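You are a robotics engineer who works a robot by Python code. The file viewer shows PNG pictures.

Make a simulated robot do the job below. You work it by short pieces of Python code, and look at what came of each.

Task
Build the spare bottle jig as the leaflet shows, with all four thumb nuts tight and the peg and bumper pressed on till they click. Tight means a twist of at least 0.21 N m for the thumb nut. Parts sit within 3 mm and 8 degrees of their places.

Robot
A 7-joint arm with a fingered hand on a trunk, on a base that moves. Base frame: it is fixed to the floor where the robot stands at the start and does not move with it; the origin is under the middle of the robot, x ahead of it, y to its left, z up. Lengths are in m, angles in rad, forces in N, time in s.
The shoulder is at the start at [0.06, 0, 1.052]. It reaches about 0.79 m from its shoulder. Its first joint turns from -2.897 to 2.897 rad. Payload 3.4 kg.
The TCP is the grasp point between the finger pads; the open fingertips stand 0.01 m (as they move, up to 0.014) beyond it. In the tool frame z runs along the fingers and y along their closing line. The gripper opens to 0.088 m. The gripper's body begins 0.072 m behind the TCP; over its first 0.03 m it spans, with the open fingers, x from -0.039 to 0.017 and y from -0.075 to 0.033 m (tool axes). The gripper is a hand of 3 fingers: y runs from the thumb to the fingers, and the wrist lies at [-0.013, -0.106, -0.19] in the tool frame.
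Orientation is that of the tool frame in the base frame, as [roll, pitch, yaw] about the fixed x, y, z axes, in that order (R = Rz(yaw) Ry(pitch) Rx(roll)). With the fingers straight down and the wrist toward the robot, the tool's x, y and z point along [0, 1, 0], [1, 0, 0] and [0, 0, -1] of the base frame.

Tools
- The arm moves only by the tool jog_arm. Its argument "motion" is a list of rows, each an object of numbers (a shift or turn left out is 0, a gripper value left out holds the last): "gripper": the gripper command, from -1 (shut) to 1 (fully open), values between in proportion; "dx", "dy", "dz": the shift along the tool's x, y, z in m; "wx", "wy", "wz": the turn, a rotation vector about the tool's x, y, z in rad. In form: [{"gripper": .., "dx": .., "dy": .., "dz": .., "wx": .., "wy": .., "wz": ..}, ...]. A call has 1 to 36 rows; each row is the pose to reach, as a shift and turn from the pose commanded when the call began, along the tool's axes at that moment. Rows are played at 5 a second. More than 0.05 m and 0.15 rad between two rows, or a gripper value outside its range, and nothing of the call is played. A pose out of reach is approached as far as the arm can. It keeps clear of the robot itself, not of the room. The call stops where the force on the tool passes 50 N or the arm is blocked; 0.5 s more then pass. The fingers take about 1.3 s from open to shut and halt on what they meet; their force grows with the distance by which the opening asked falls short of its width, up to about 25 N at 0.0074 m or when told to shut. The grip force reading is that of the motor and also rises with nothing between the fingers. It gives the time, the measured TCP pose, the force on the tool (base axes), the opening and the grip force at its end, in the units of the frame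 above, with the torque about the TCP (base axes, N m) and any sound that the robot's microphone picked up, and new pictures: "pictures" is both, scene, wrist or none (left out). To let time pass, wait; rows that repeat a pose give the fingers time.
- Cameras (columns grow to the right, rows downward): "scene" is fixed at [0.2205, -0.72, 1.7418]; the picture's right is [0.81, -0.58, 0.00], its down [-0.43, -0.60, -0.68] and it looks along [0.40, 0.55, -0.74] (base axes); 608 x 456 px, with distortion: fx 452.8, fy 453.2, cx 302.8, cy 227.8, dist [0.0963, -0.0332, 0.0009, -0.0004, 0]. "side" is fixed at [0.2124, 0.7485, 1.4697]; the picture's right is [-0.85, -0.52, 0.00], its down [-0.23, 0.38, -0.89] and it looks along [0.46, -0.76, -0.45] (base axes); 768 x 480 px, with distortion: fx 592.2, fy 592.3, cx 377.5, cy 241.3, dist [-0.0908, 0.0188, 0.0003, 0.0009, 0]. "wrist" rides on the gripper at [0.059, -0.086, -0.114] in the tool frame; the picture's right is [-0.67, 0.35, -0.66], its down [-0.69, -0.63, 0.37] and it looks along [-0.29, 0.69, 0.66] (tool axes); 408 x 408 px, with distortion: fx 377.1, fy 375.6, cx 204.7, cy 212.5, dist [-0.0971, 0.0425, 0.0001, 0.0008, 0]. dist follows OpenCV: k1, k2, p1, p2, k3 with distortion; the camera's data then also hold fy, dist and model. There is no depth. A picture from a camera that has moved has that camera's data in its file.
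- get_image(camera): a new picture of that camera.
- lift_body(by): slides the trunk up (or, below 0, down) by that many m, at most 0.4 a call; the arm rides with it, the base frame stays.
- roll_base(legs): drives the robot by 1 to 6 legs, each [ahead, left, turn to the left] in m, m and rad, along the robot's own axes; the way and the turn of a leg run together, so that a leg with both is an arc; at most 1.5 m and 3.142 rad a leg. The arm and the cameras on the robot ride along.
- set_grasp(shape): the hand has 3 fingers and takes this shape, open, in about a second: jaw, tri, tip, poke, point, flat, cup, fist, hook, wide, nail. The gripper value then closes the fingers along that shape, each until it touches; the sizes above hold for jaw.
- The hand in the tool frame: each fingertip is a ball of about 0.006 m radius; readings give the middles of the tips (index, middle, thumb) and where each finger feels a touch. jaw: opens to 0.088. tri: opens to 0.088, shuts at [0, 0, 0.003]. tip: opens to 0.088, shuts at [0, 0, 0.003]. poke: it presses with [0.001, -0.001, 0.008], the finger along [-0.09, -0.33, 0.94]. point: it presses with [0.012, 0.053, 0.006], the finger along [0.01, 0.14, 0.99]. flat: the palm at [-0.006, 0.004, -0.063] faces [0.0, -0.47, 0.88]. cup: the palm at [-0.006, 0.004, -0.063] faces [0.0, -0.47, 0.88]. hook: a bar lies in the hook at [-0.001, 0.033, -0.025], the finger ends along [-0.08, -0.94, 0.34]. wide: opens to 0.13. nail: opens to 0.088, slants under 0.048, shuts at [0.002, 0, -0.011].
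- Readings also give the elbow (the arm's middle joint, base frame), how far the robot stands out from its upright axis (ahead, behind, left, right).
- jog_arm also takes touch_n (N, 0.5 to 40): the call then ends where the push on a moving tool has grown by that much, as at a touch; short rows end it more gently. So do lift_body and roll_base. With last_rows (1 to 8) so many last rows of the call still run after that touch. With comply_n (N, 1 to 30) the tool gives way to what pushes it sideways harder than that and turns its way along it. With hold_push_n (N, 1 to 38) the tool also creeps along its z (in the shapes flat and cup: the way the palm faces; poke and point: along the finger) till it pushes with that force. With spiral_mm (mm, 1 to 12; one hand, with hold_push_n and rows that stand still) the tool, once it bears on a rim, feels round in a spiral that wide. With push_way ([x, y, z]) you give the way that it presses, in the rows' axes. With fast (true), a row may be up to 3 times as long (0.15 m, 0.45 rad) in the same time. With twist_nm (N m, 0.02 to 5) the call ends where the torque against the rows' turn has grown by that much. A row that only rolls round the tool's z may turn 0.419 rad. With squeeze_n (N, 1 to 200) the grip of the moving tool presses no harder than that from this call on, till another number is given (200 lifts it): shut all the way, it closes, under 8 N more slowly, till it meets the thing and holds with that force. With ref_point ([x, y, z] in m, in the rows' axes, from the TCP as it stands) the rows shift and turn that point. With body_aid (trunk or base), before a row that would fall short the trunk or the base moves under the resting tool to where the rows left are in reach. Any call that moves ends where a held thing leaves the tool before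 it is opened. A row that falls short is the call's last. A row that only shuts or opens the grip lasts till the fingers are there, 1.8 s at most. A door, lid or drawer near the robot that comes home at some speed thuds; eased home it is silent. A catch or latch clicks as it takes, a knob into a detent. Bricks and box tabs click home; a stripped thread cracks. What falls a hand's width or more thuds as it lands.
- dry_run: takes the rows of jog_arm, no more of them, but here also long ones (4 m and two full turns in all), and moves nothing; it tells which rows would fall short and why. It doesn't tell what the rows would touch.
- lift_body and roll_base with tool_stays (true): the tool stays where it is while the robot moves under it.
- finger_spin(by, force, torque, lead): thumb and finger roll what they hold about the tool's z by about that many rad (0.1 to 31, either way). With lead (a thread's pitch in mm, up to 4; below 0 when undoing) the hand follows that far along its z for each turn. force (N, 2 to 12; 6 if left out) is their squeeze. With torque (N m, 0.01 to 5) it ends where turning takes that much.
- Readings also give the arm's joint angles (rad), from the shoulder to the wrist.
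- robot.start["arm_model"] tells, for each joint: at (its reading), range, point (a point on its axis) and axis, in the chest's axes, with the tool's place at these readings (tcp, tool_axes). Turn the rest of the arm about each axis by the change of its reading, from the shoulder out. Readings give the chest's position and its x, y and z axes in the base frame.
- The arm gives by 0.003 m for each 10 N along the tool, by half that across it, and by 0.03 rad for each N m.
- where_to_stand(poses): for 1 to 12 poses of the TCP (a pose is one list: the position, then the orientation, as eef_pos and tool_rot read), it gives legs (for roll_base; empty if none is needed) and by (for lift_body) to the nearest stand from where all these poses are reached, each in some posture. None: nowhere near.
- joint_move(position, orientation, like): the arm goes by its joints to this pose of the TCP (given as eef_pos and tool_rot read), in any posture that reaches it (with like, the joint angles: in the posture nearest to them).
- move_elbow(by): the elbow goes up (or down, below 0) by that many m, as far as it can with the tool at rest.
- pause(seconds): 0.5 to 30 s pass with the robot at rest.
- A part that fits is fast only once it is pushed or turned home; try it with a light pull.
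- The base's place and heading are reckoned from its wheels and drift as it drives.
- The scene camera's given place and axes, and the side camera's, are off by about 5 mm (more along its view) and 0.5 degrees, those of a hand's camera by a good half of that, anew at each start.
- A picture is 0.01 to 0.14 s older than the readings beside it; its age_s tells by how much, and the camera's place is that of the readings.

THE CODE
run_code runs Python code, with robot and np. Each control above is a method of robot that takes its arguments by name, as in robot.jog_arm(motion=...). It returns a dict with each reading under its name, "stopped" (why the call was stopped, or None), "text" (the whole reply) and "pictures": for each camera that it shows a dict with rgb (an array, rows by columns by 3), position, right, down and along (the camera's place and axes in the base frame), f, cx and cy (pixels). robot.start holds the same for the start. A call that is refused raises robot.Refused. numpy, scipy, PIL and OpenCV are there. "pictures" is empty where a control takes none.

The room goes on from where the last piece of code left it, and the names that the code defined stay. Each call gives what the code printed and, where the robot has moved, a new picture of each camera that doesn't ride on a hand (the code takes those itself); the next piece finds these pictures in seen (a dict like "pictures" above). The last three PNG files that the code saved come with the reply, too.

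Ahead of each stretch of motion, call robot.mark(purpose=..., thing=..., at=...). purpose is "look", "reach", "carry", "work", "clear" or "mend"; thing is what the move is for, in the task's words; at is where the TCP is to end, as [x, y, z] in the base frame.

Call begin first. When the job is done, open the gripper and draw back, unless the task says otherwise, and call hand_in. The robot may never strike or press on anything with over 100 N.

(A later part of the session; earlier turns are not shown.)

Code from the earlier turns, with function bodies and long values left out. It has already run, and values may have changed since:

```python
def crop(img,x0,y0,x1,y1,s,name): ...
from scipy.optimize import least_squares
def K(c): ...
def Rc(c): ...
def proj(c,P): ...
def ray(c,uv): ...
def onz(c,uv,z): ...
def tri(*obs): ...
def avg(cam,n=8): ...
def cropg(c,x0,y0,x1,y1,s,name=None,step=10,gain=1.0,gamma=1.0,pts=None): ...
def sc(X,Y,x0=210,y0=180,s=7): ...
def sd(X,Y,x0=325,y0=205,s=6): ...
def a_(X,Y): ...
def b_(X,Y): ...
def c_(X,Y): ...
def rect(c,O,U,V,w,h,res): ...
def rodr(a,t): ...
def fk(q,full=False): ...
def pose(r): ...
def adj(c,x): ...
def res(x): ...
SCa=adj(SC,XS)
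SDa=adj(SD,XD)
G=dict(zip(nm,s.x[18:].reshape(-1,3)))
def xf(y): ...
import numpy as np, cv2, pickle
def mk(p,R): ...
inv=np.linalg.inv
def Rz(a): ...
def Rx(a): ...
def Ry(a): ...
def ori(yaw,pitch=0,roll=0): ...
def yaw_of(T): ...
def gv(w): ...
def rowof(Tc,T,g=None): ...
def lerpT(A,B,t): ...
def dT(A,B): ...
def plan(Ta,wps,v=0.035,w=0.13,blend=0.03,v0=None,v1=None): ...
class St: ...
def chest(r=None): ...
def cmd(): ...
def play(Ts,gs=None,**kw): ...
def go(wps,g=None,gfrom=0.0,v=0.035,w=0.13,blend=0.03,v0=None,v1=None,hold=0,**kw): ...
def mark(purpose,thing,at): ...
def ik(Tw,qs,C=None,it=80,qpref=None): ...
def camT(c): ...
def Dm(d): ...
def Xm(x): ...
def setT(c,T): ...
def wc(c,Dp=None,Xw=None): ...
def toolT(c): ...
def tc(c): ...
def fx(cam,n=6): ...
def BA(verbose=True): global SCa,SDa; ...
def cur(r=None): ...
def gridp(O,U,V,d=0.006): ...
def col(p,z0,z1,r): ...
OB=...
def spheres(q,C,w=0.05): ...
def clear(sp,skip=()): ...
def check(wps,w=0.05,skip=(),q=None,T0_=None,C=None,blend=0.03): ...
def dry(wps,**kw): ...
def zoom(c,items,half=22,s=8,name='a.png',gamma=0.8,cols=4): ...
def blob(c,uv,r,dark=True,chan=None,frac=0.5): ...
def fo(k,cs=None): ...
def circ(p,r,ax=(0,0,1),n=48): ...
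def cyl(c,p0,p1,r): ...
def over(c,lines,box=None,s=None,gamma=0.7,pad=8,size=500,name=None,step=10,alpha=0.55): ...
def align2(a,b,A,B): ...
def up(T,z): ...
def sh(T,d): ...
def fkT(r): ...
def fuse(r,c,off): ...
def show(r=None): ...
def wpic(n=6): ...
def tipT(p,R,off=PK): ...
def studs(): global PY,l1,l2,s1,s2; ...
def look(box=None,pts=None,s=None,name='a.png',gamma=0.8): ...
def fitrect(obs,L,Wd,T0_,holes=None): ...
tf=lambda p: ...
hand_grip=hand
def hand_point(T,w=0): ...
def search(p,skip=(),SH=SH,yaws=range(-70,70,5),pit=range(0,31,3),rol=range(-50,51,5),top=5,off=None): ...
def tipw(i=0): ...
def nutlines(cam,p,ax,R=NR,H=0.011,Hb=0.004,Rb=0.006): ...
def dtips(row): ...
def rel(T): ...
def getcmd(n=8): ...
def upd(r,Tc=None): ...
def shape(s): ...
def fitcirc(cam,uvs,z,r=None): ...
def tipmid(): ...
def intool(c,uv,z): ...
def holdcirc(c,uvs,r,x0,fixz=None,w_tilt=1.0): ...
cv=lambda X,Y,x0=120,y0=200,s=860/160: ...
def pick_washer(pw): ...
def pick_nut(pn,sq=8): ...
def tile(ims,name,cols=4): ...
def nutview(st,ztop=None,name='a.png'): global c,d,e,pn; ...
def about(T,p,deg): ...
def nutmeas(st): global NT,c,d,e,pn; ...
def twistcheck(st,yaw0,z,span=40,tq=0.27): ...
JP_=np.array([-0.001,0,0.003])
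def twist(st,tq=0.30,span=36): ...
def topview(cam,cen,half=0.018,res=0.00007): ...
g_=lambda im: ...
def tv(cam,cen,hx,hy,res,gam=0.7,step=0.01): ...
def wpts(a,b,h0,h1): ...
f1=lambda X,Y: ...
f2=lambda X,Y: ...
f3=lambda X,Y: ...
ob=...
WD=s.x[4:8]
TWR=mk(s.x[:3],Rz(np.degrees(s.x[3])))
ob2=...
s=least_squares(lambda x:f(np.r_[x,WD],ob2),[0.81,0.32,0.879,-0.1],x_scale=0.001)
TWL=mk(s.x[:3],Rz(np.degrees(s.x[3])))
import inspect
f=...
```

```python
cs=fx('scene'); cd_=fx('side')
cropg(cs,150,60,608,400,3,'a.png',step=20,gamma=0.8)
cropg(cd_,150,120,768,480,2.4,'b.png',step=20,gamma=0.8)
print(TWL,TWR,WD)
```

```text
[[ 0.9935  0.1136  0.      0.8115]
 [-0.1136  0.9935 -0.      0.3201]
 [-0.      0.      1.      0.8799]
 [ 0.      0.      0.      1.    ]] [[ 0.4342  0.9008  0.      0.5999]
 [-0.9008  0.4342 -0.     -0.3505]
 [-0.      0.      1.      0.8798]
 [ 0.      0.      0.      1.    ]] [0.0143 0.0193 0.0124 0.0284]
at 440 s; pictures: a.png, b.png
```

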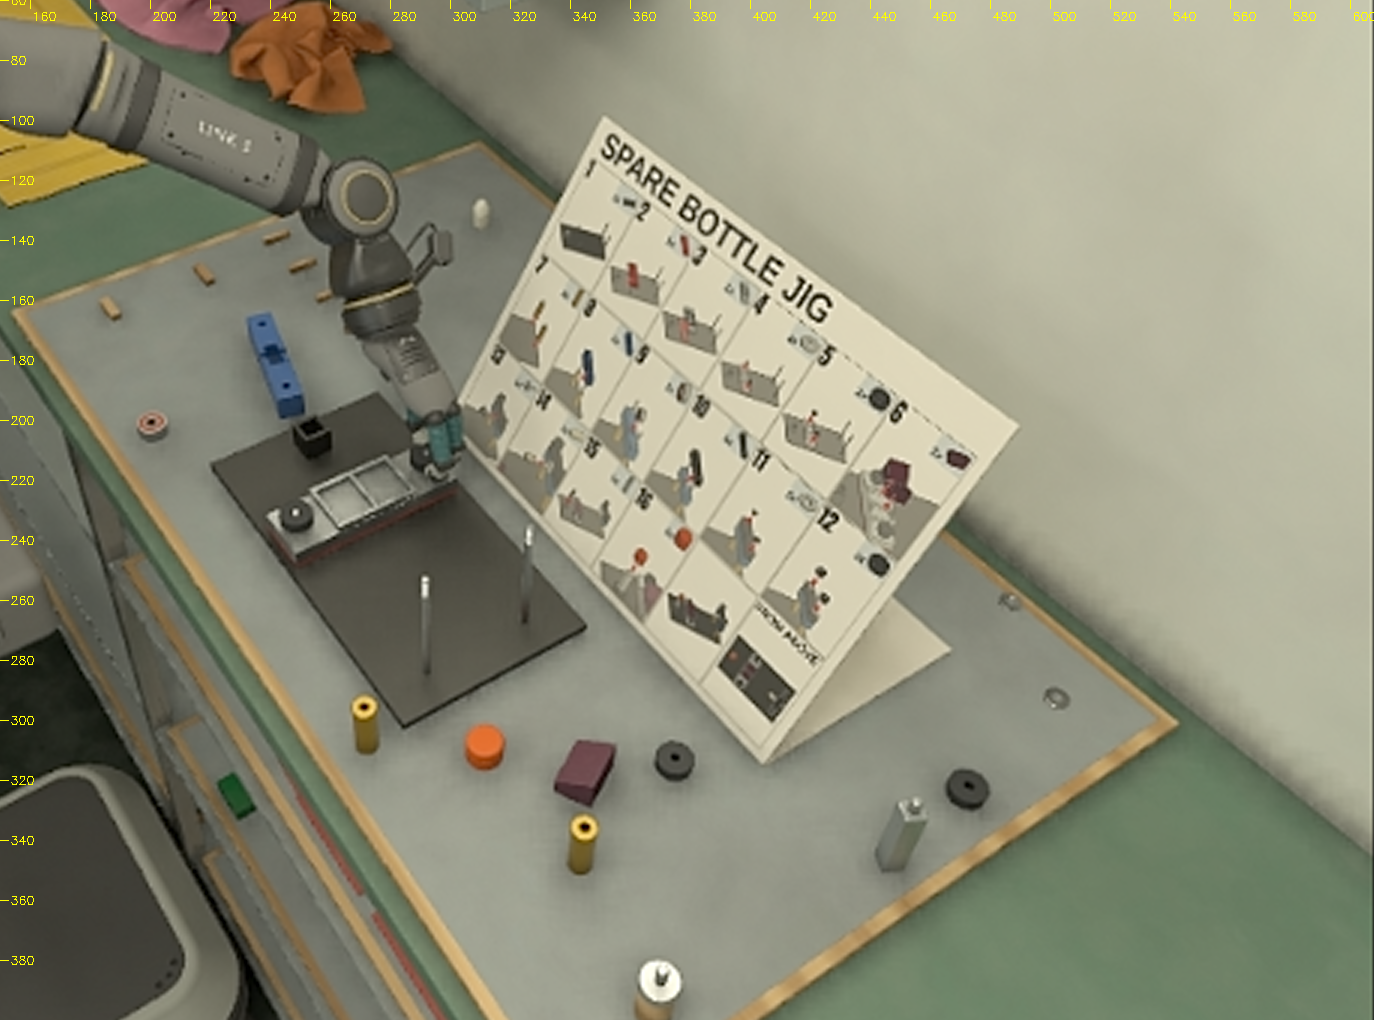

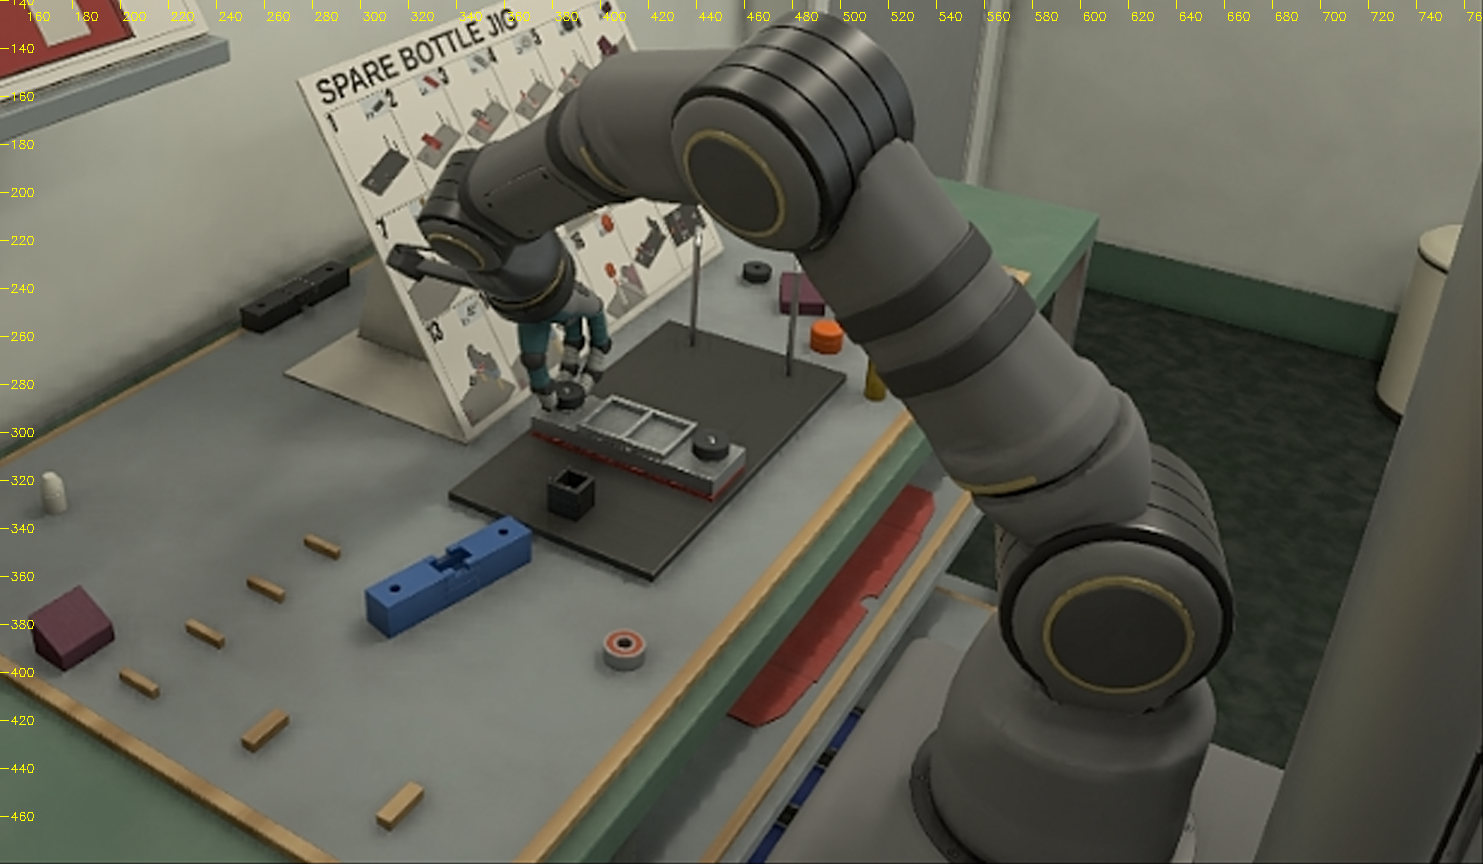

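```python
hand=hand_grip
OB.pop('nutNL',None)
Tc0=cmd()
yw=np.degrees(np.arctan2(TWL[1,0],TWL[0,0]))+90
pg=(TWL@np.r_[0.003,0,0.0148,1])[:3]
TgW=tipT(pg,ori(yw),JP_)
print(yw,TgW[:3,3])
wps=[up(Tc0,0.035),mk([0.66,0.06,0.985],ori(-60)),mk([0.72,0.22,0.985],ori(25)),up(TgW,0.045)]
q=check(wps,0.06,skip=('s2',))
q=check([TgW],0.06,skip=('wedgeL',),q=q,T0_=wps[-1])
dry(wps)
print(robot.start['arm_model'])
```

```text
83.47653697805085 [0.8135 0.3199 0.8977]
rows 28 ikerr 0.0000 q [-0.15  1.12  0.03  0.56  0.62  1.34 -1.44] [(0.014, 'shelf', 'wrist', 27), (0.025, 'prop', 'finger', 1), (0.05, 'leaf', 'cam', 0), (0.055, 'wedgeL', 'finger', 27)]
rows 4 ikerr 0.0000 q [-0.15  1.15  0.04  0.65  0.63  1.24 -1.52] [(0.022, 'shelf', 'wrist', 0), (0.035, 'table', 'finger', 3), (0.112, 'blue', 'cam', 3), (0.114, 'peg', 'flange', 3)]
would fall short: row 28 (row 28: the arm is stretched; short by 0.004 m and 3.63 rad; another posture of the arm reaches the last pose; with body_aid the robot looks for a place from which the rows are in reach)
fingertips at the last pose, as now bent (base frame): [[0.81, 0.332, 0.94], [0.825, 0.335, 0.939], [0.814, 0.304, 0.941]]
{'at': [0.67387, -0.12619, -0.20577, 1.86436, 0.54262, 1.02852, -1.08018], 'range': [[-2.86234, 2.86234], [-1.46608, 2.05949], [-2.56563, 2.56563], [0.03491, 2.56563], [-2.86234, 2.86234], [-2.00713, 2.00713], [-3.00197, 3.00197]], 'point': [[0.0606, -0.0002, -0.1532], [0.0607, -0.0002, 0.0003], [0.053, 0.0059, 0.0778], [0.0569, -0.0061, 0.2628], [0.1228, -0.0862, 0.2797], [0.2564, -0.2458, 0.2438], [0.2985, -0.2458, 0.1879]], 'axis': [[-0.0006, 0.0002, -1.0], [0.6241, 0.7814, -0.0002], [-0.0977, 0.0783, 0.9921], [0.7693, 0.6384, 0.0254], [0.6327, -0.7556, -0.1698], [0.7049, 0.471, 0.5304], [0.6012, 0.0001, -0.7991]], 'slides':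 [False, False, False, False, False, False, False], 'tcp': [0.3622, -0.2331, 0.054], 'tool_axes': [[0.0001, 1.0, 0.0001], [1.0, -0.0001, -0.0008], [-0.0008, 0.0001, -1.0]]}
at 440 s; pictures: scene, side
```

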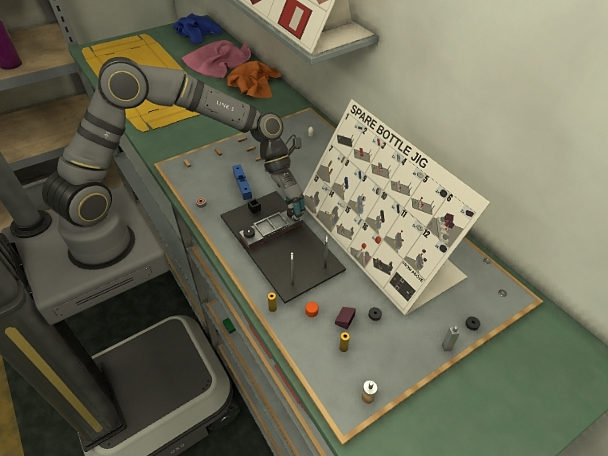

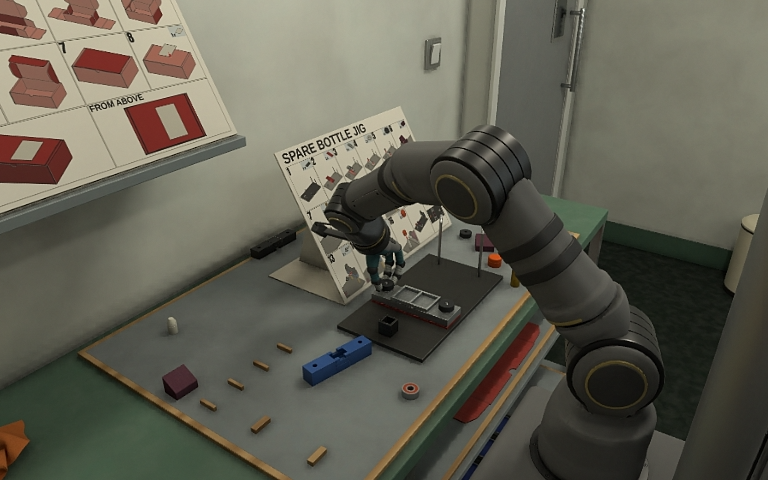

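```python
def rowsof(Tc,Ts,gs=None):
    rows=[]; pv=np.zeros(3)
    for i,T in enumerate(Ts):
        r_=rowof(Tc,T,None if gs is None else gs[i]); v=np.array([r_.get(k,0) for k in('wx','wy','wz')]); a=np.linalg.norm(v)
        if a>1e-6:
            v2=v*(1-2*np.pi/a)
            if np.linalg.norm(v2-pv)<np.linalg.norm(v-pv): v=v2
        pv=v; r_.update(wx=float(v[0]),wy=float(v[1]),wz=float(v[2])); rows.append(r_)
    return rows
def play(Ts,gs=None,**kw):
    r=robot.jog_arm(motion=rowsof(cmd(),Ts,gs),**kw)
    return upd(r,None if any(k in kw for k in('hold_push_n','comply_n')) else Ts[-1])
def dry(wps,**kw):
    if isinstance(wps,np.ndarray): wps=[wps]
    Ts=plan(cmd(),wps,**kw); Ts=Ts if len(Ts)<=36 else Ts[1::2]+[Ts[-1]]
    r=robot.dry_run(motion=rowsof(cmd(),Ts)); print(r['text'])
wps=[up(Tc0,0.035),mk([0.66,0.06,0.98],ori(-60)),mk([0.72,0.22,0.975],ori(25)),up(TgW,0.034)]
q=check(wps,0.06,skip=('s2',)); dry(wps)
mark('clear','thumb nut',up(Tc0,0.035))
r=play([Tc0]*2,[gv(0.046)]*2)
mark('reach','wedge',TgW)
Ts=plan(cmd(),wps,v0=0.012,v1=0.01)
r=play(Ts,[None]*5+[gv(0.062)]*(len(Ts)-5))
c=wc(wpic())
def wlines(T,WD_=None):
    p={k:(T@np.r_[v,1])[:3] for k,v in wpts(*(WD if WD_ is None else WD_)).items()}
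    return [np.array([p[k] for k in s.split()]) for s in ('lo_a lo_b hi_b hi_a lo_a','bla blb bhb bha bla','lo_a bla','lo_b blb','hi_a bha','hi_b bhb')]
ims=[over(c,wlines(TWL),size=700,pad=25),over(fx('side'),wlines(TWL),size=700,pad=15)]
tile(ims,'a.png')
```

```text
rows 28 ikerr 0.0000 q [-0.13  1.13  0.1   0.59  0.56  1.3  -1.45] [(0.024, 'shelf', 'wrist', 27), (0.025, 'prop', 'finger', 1), (0.045, 'wedgeL', 'finger', 27), (0.05, 'leaf', 'cam', 0)]
every row is in reach
fingertips at the last pose, as now bent (base frame): [[0.81, 0.332, 0.929], [0.825, 0.335, 0.928], [0.814, 0.304, 0.93]]
t441.9 p [ 0.6766 -0.0508  0.9206] yaw-97.2 z [ 0.005 -0.005 -1.   ] F [-0.6, 0.8, -0.9] M [-0.02, -0.01, -0.01] w 0.0462 gf 0.1 q [-0.33, 0.61, -0.63, 1.66, -0.38, 0.91, 1.68] stop: - {'mean force': [0.79, -0.85, 0.17]}
   meas-cmd mm [ 2.1 -0.1  0.2] deg 0.88 spread 0.9
t448.3 p [0.8134 0.3208 0.9311] yaw83.4 z [-0.003 -0.004 -1.   ] F [-0.2, -0.1, -0.3] M [0.02, -0.02, 0.02] w 0.063 gf 0.1 q [-0.11, 1.16, 0.19, 0.55, 0.46, 1.31, -1.42] stop: - {}
   meas-cmd mm [-0.2  0.8 -0.5] deg 0.31 spread 0.5
pic 61
at 448 s; pictures: scene, side, a.png
```

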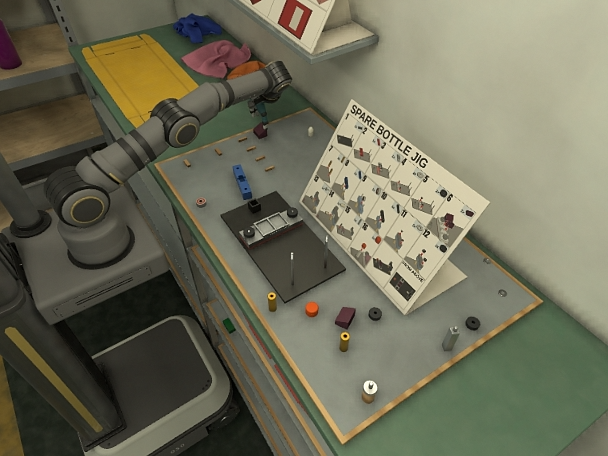

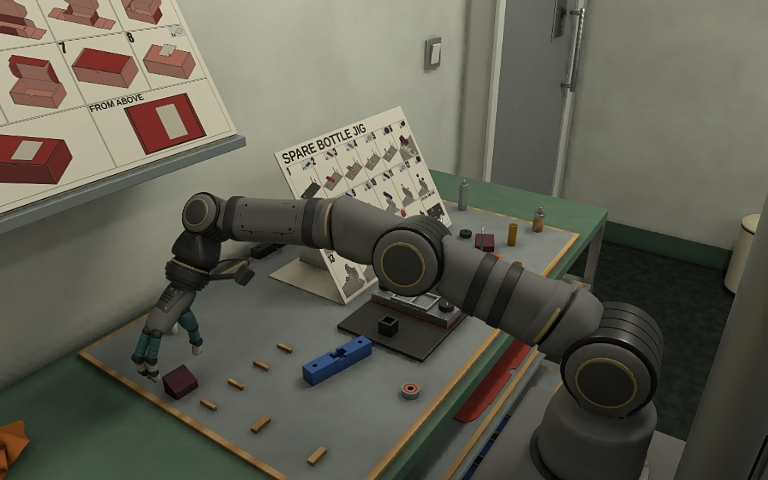

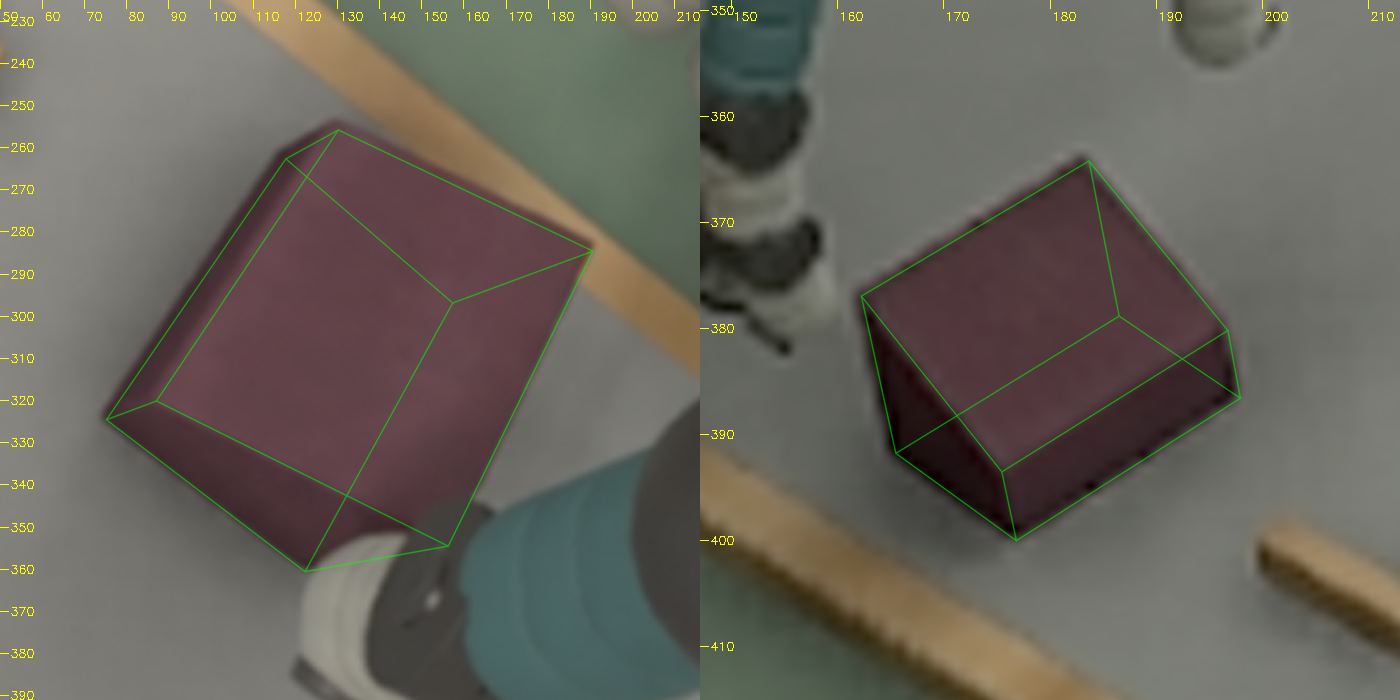

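```python
TgW2=sh(TgW,[-0.0003,-0.0003,0])
r=go([TgW2],v=0.014,v0=0.01,v1=0.004)
r=play([cmd()]*2,[gv(0.05),-1],squeeze_n=14); print(r['fingertips'])
Tg_m=cur()
mark('carry','wedge',[0.629,-0.0495,0.9215])
r=go([up(cmd(),0.025)],v=0.014,v0=0.006)
c=wc(wpic())
TWt=inv(Tg_m)@TWL; print(TWt)
WD=np.array([0.0148,0.0198,0.0122,0.0284])
ims=[over(c,wlines(cur()@TWt),size=800,pad=25),cropg(c,0,0,408,408,800/408,step=20,gamma=0.7)]
tile(ims,'a.png')
```

```text
t449.6 p [0.8131 0.3206 0.897 ] yaw83.4 z [-0.004 -0.004 -1.   ] F [-0.4, 0.9, 0.5] M [-0.02, 0.03, -0.03] w 0.063 gf 0.1 q [-0.1, 1.18, 0.2, 0.62, 0.47, 1.23, -1.47] stop: - {}
   meas-cmd mm [-0.1  1.  -0.6] deg 0.35 spread 0.5
t452.1 p [0.8132 0.3207 0.897 ] yaw83.4 z [-0.003 -0.004 -1.   ] F [-0.7, -0.4, 0.1] M [-0.01, -0.02, -0.02] w 0.0332 gf 14.4 q [-0.1, 1.18, 0.2, 0.62, 0.47, 1.23, -1.47] stop: - {'mean force': [-0.08, 0.04, 0.12], 'touch': [[0.0054, 0.018, 0.0038], [-0.0085, 0.0177, 0.0029], [0.0001, -0.0215, 0.0026]]}
   meas-cmd mm [ 0.1  1.  -0.5] deg 0.32 spread 0.4
[[0.0045, 0.0214, 0.003], [-0.0093, 0.0218, 0.0036], [0.0, -0.0259, 0.002]]
t453.4 p [0.8139 0.3204 0.9222] yaw83.3 z [-0.003 -0.004 -1.   ] F [-0.9, -0.5, 0.5] M [0.01, 0.0, -0.02] w 0.0327 gf 14.5 q [-0.1, 1.16, 0.2, 0.57, 0.46, 1.29, -1.43] stop: - {'touch': [[0.005, 0.0172, 0.0027], [-0.0093, 0.0183, 0.0038], [-0.0005, -0.0223, 0.0035]]}
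   meas-cmd mm [ 0.8  0.8 -0.3] deg 0.35 spread 0.7
pic 62
[[-1.      0.0018  0.0026  0.0016]
 [ 0.0018  1.     -0.004  -0.0007]
 [-0.0026 -0.004  -1.      0.0172]
 [ 0.      0.      0.      1.    ]]
at 453 s; pictures: scene, side, a.png
```

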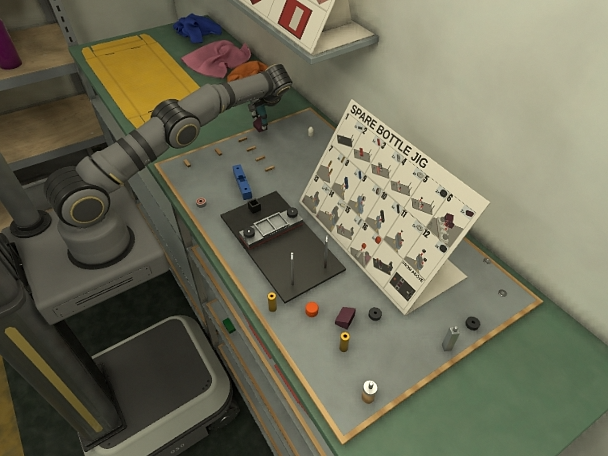

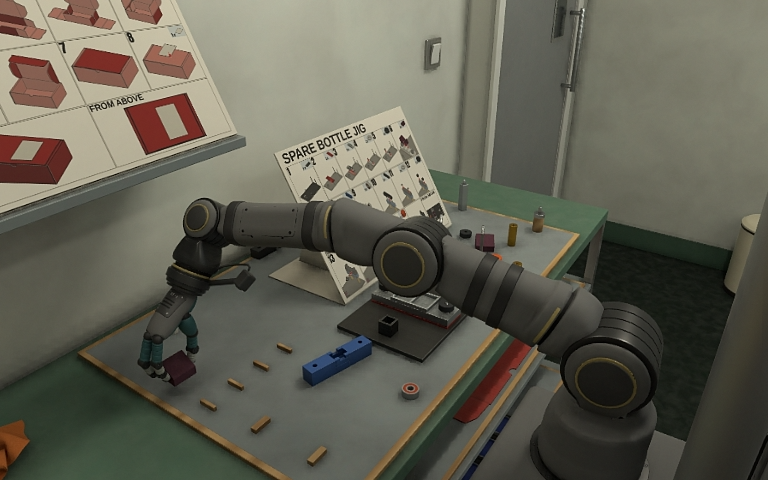

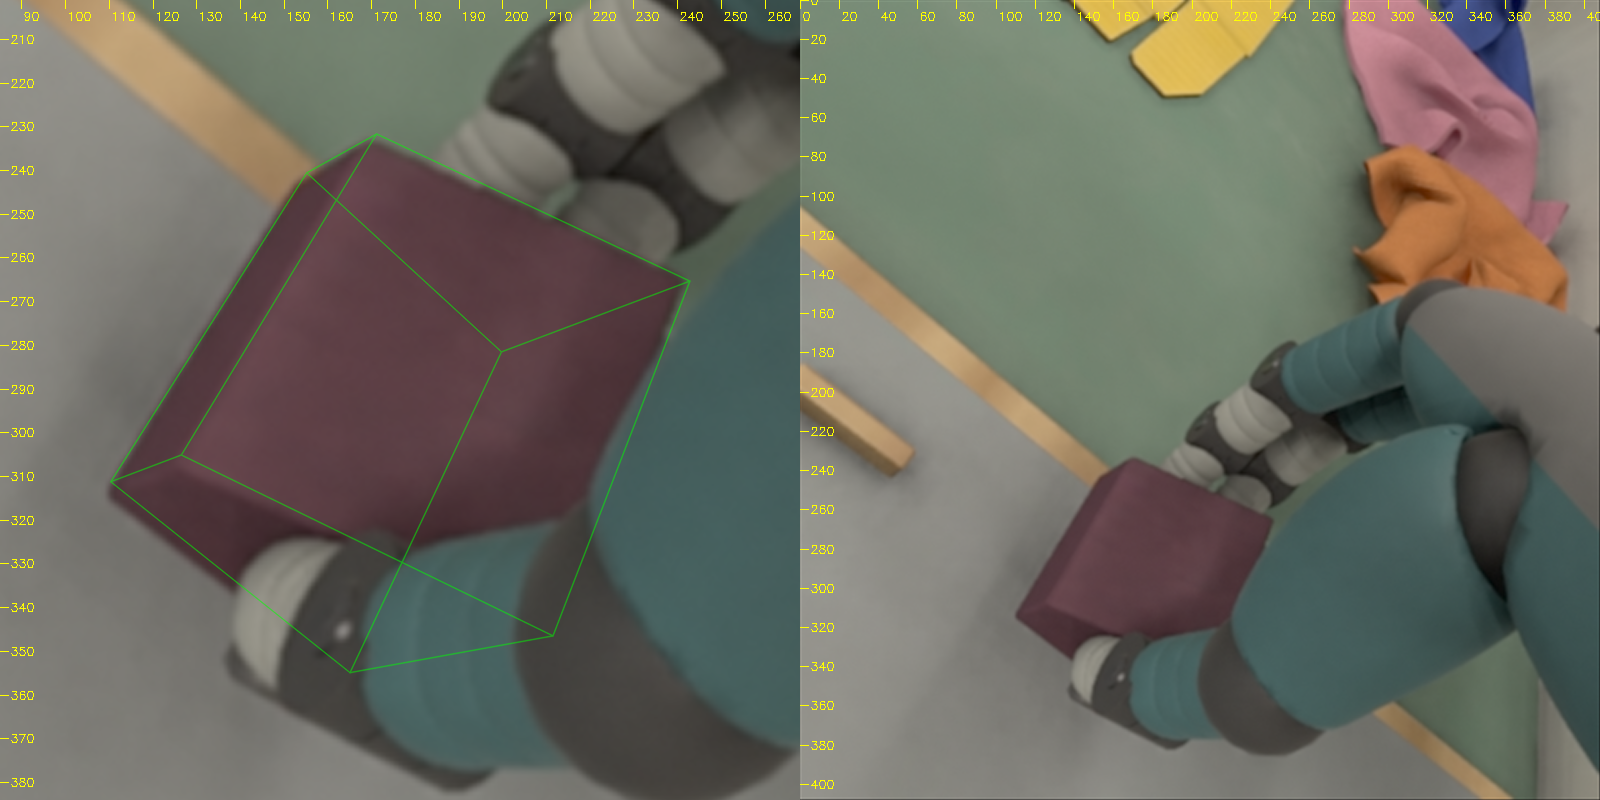

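```python
def wfit(cam,obs,T0_,WD_=None,sig=(0.003,0.003,0.0007,0.015,0.015,0.05)):
    P=wpts(*(WD if WD_ is None else WD_))
    def f(x):
        T=T0_@Xm(x); return np.concatenate([(proj(cm,T[:3,:3]@np.array(P[k],float)+T[:3,3])[0]-uv)/sg for cm,k,uv,sg in obs]+[x/np.array(sig)])
    s=least_squares(f,np.zeros(6),x_scale=0.001); print('res',f(s.x).round(1),'x',s.x.round(4)); return T0_@Xm(s.x)
ct=tc(62)
WD=np.array([0.0149,0.0199,0.0122,0.0284])
TWt=wfit(ct,[(ct,'lo_a',(171.0,233.3),0.7),(ct,'bla',(153.7,241.5),0.8),(ct,'blb',(109.5,314.5),0.7),(ct,'lo_b',(126.5,308.5),1.0),(ct,'hi_a',(240.7,265.3),0.7)],TWt)
print(TWt)
ax_=np.radians(-3.0); PK0=np.array([0.6115,-0.0486,0.9065]); ua=np.array([np.cos(ax_),np.sin(ax_),0])
TPF=mk(PK0+0.0177*ua,Rz(-3.0)); TPN=mk(PK0-0.0177*ua,Rz(177.0))
Tp=TPF@inv(TWt); print(Tp[:3,3],yaw_of(Tp))
OB.pop('wedgeL',None)
wps=[mk([0.76,0.24,0.955],ori(84)),mk([0.65,0.02,0.972],ori(87)),up(Tp,0.03),up(Tp,0.0125)]
q=check(wps,0.04); dry(wps)
```

```text
res [-2.  -0.6 -0.1  0.2  0.7 -0.4 -0.3 -0.1  1.8  0.8  0.1 -0.2 -0.7 -0.1  0.2  0.4] x [ 0.0004 -0.0005 -0.0005 -0.002   0.0034  0.0206]
[[-0.9997  0.0224 -0.0008  0.0012]
 [ 0.0224  0.9997 -0.002  -0.0011]
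 [ 0.0007 -0.002  -1.      0.0177]
 [ 0.      0.      0.      1.    ]]
[ 0.6304 -0.0485  0.9242] 85.7165317771157
rows 15 ikerr 0.0000 q [ 0.69  0.69  0.09  1.33  0.47  1.51 -2.27] [(0.03, 'shelf', 'wrist', 1), (0.051, 's2', 'finger', 14), (0.052, 'sock', 'finger', 14), (0.057, 'prop', 'palm', 14)]
every row is in reach
fingertips at the last pose, as now bent (base frame): [[0.628, -0.027, 0.933], [0.642, -0.027, 0.933], [0.629, -0.075, 0.934]]
at 453 s; pictures: scene, side
```

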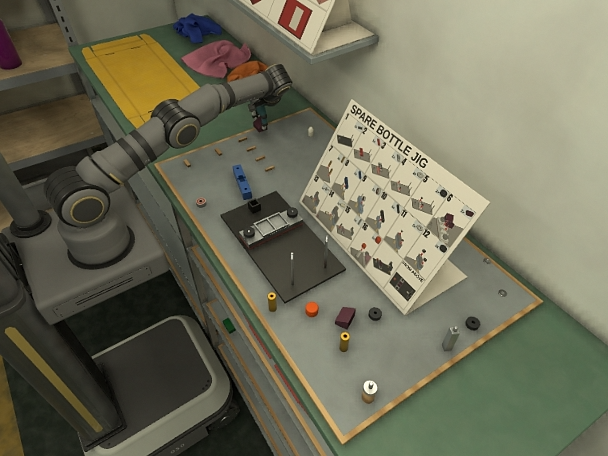

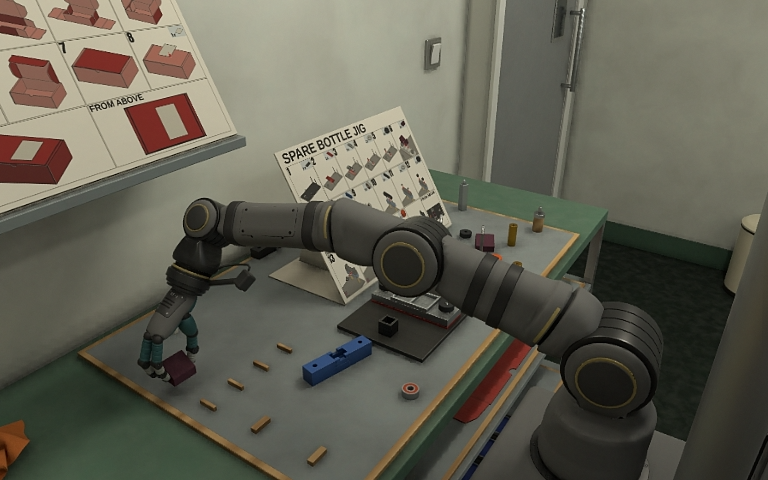

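```python
Tp=about(Tp,Tp[:3,3],0.5)
wps=[mk([0.76,0.24,0.953],ori(84)),mk([0.65,0.02,0.970],ori(86)),up(Tp,0.03),up(Tp,0.0100)]
r=go(wps,v=0.035,v0=0.015,v1=0.005,blend=0.02)
def plines(P0=None,ang=-3.0,z=0.913):
    P0=PK0 if P0 is None else P0; T=mk([P0[0],P0[1],z],Rz(ang)); L=[]
    for s in(1,-1): L.append(np.array([(T@[s*x,y,0,1])[:3] for x,y in((0.0019,0.02075),(0.0335,0.02075),(0.0335,-0.02075),(0.0019,-0.02075),(0.0019,0.02075))]))
    return L
c=wc(wpic()); cs=fx('scene'); cd_=fx('side')
L=wlines(cur()@TWt)+plines()
print((cur()@TWt)[:3,3],TPF[:3,3])
tile([over(c,L,size=900,pad=15),over(cs,L,size=450,pad=5),over(cd_,L,size=450,pad=5)][:1]+[np.vstack([over(cs,L,size=450,pad=5)[:449,:449],over(cd_,L,size=450,pad=5)[:449,:449]])],'a.png')
```

```text
t457.4 p [ 0.63   -0.0479  0.9351] yaw86.3 z [ 0.    -0.002 -1.   ] F [0.2, -0.2, 0.3] M [-0.01, 0.02, 0.0] w 0.0327 gf 13.5 q [0.67, 0.69, 0.07, 1.33, 0.48, 1.51, -2.28] stop: - {'touch': [[0.0053, 0.0185, 0.0029], [-0.0095, 0.0185, 0.0027], [-0.0003, -0.0217, 0.0028]]}
   meas-cmd mm [-0.4  0.5  0.9] deg 0.05 spread 0.7
pic 63
[ 0.6288 -0.049   0.9174] [ 0.6292 -0.0495  0.9065]
at 457 s; pictures: scene, side, a.png
```

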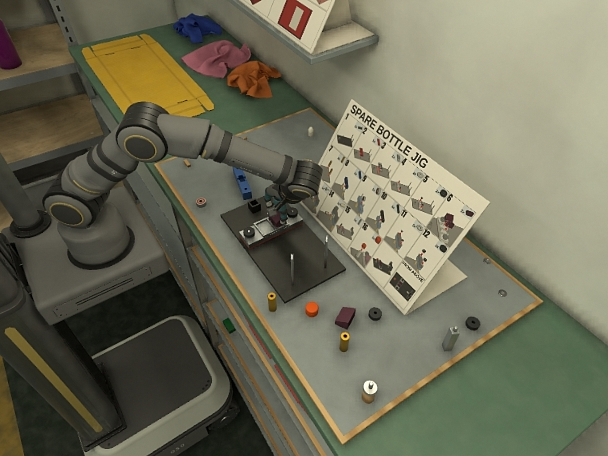

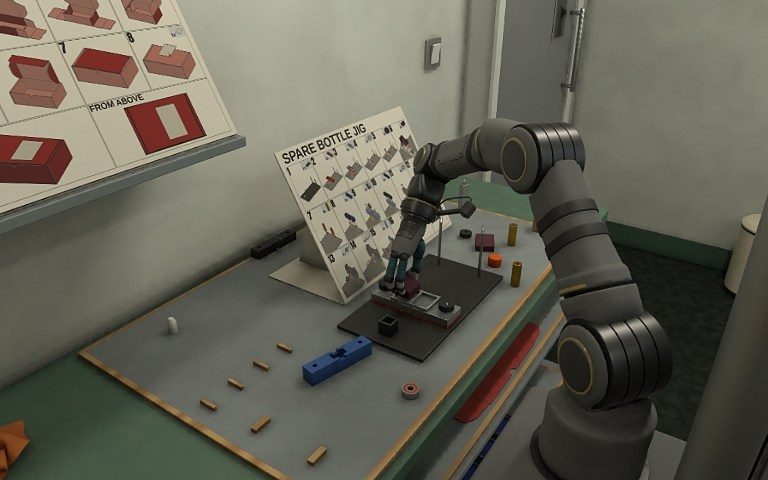

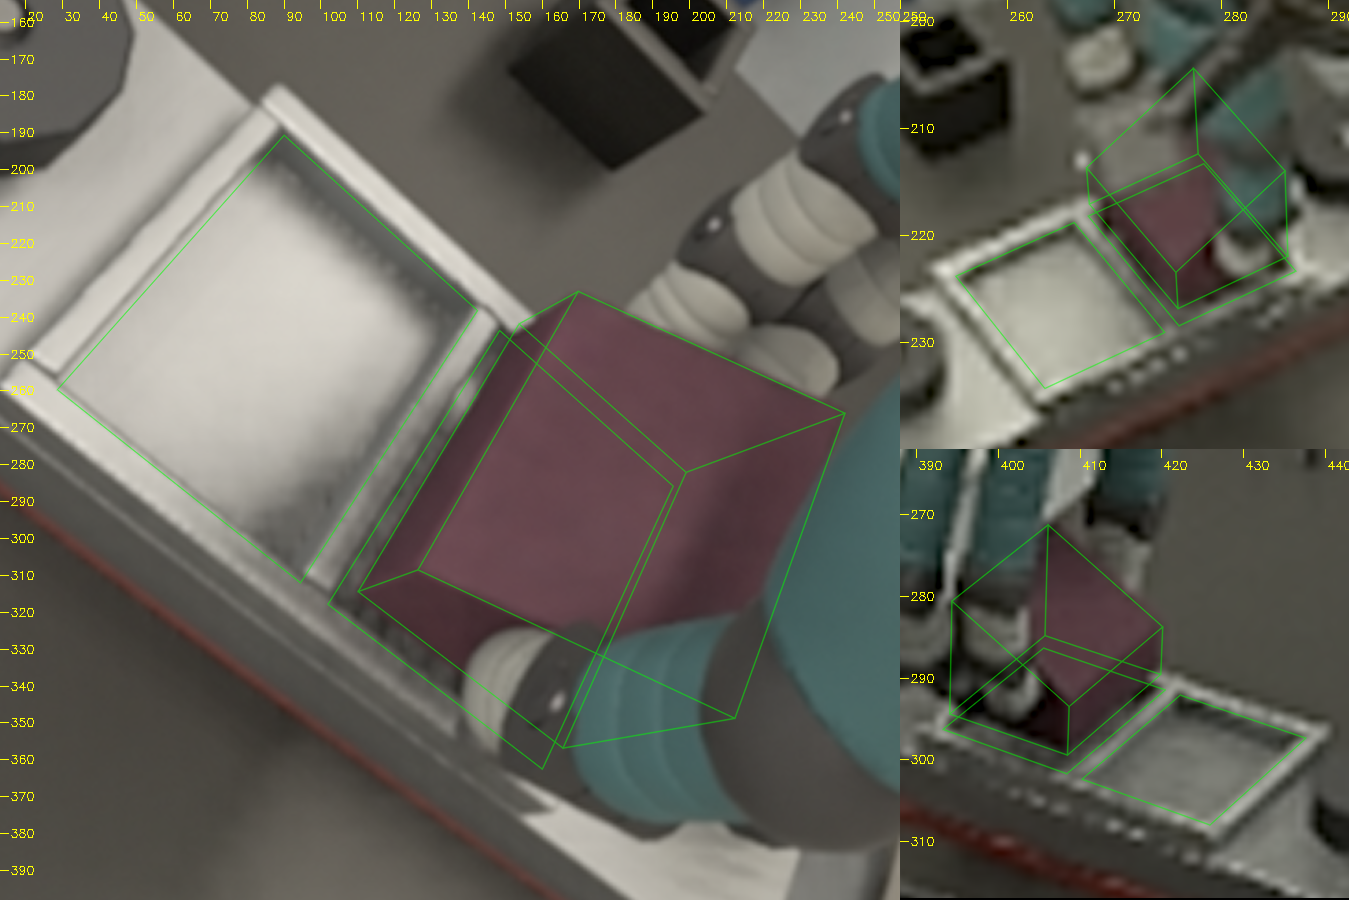

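```python
uvs=[(89.5,188.6),(143.6,237.0),(96.0,309.3),(28.5,255.6)]
P=np.array([onz(c,u,0.913) for u in uvs]).reshape(4,3); print(P)
cen=P.mean(0); d1=(P[1]-P[0]+P[2]-P[3])/2; d2=(P[0]-P[3]+P[1]-P[2])/2
print(cen,TPN[:3,3],np.degrees(np.arctan2(d1[1],d1[0])),np.degrees(np.arctan2(d2[1],d2[0]))-90,np.linalg.norm(d1),np.linalg.norm(d2))
dd=cen-TPN[:3,3]; dd[2]=0
Tw=cur()@TWt; corr=TPF[:3,3]+dd*0.8-Tw[:3,3]; print(corr, np.degrees(np.arctan2(Tw[1,0],Tw[0,0])))
```

```text
[[ 0.5785 -0.0255  0.913 ]
 [ 0.611  -0.0269  0.913 ]
 [ 0.6086 -0.068   0.913 ]
 [ 0.5761 -0.0663  0.913 ]]
[ 0.5935 -0.0467  0.913 ] [ 0.5938 -0.0477  0.9065] -2.6635523984376417 -3.306878181045491 0.03250523492761399 0.04106625948268189
[ 0.0002  0.0003 -0.0109] -2.4513548567098877
at 457 s; pictures: none, as the robot has not moved
```

```python
PK0=PK0+dd*0.6
TPF=mk(PK0+0.0177*ua,Rz(-3.0)); TPN=mk(PK0-0.0177*ua,Rz(177.0))
T=sh(about(cmd(),Tw[:3,3],-0.3),[0.0002,0.0002,0])
r=play([up(T,-z) for z in (0.002,0.004,0.006,0.008,0.0095,0.011,0.012,0.013)],touch_n=3)
print((cur()@TWt)[:3,3],TPF[:3,3])
c=wc(wpic()); L=wlines(cur()@TWt)+plines(); over(c,L,size=900,pad=15,name='a.png',alpha=0.3)
```

```text
t458.8 p [ 0.6301 -0.0486  0.9314] yaw85.7 z [ 0.001 -0.004 -1.   ] F [0.9, -0.5, 1.2] M [-0.06, 0.01, 0.01] w 0.0327 gf 13.8 q [0.67, 0.7, 0.07, 1.34, 0.48, 1.5, -2.28] stop: stopped in row 4: the force on the tool changed by as much as was asked; the commanded pos {'touch': [[0.0042, 0.0182, 0.0023], [-0.0098, 0.0184, 0.0027], [-0.0006, -0.022, 0.0025]]}
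   meas-cmd mm [-0.  -0.6  1.4] deg 0.29 spread 0.4
[ 0.6289 -0.0497  0.9137] [ 0.629  -0.0489  0.9065]
pic 64
at 459 s; pictures: scene, side, a.png
```

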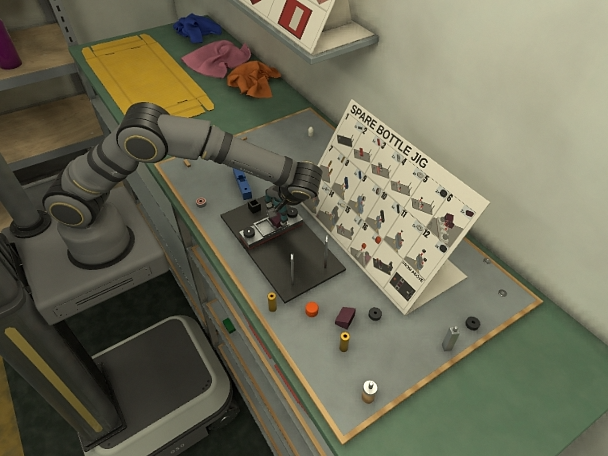

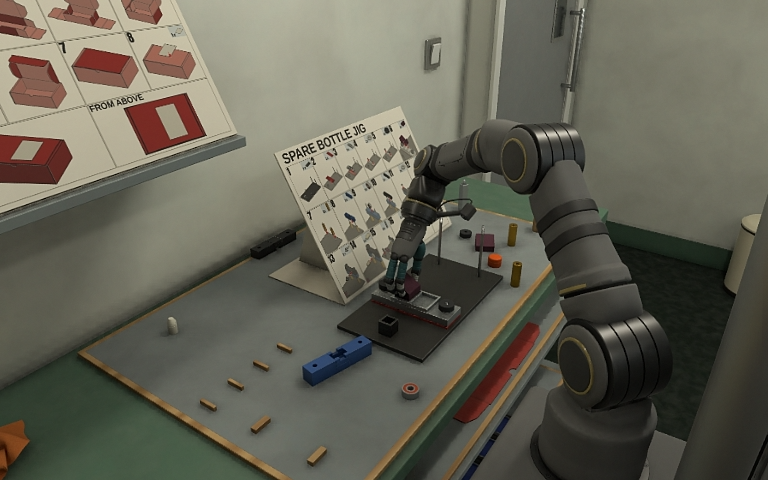

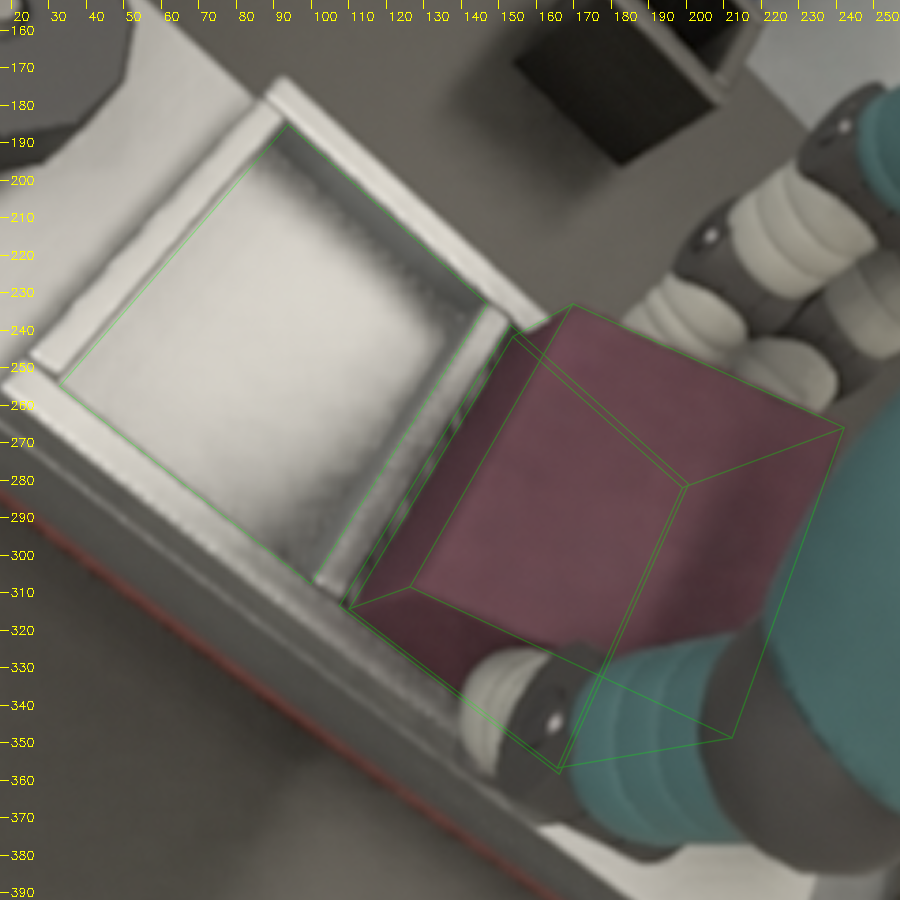

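```python
T=sh(cmd(),[0,0.0013,0.0])
r=play([up(T,0.0012),up(T,0.0012)]+[up(T,-z) for z in (0.0,0.0015,0.003,0.0045,0.006,0.007,0.008,0.009)],touch_n=3)
print((cur()@TWt)[:3,3],TPF[:3,3])
c=wc(wpic()); L=wlines(cur()@TWt)+plines(); over(c,L,size=900,pad=15,name='a.png',alpha=0.3)
```

```text
t461.4 p [ 0.6301 -0.0466  0.9249] yaw85.8 z [ 0.    -0.001 -1.   ] F [0.1, 0.4, 0.7] M [0.04, -0.04, 0.01] w 0.0326 gf 13.9 q [0.67, 0.7, 0.07, 1.35, 0.48, 1.48, -2.29] stop: stopped in row 10: the force on the tool changed by as much as was asked; the commanded po {'touch': [[0.0044, 0.0181, 0.0043], [-0.0089, 0.0182, 0.0031], [-0.0001, -0.0218, 0.0028]]}
   meas-cmd mm [-0.1  0.3  0.4] deg 0.11 spread 0.6
[ 0.6288 -0.0477  0.9072] [ 0.629  -0.0489  0.9065]
pic 65
at 461 s; pictures: scene, side, a.png
```

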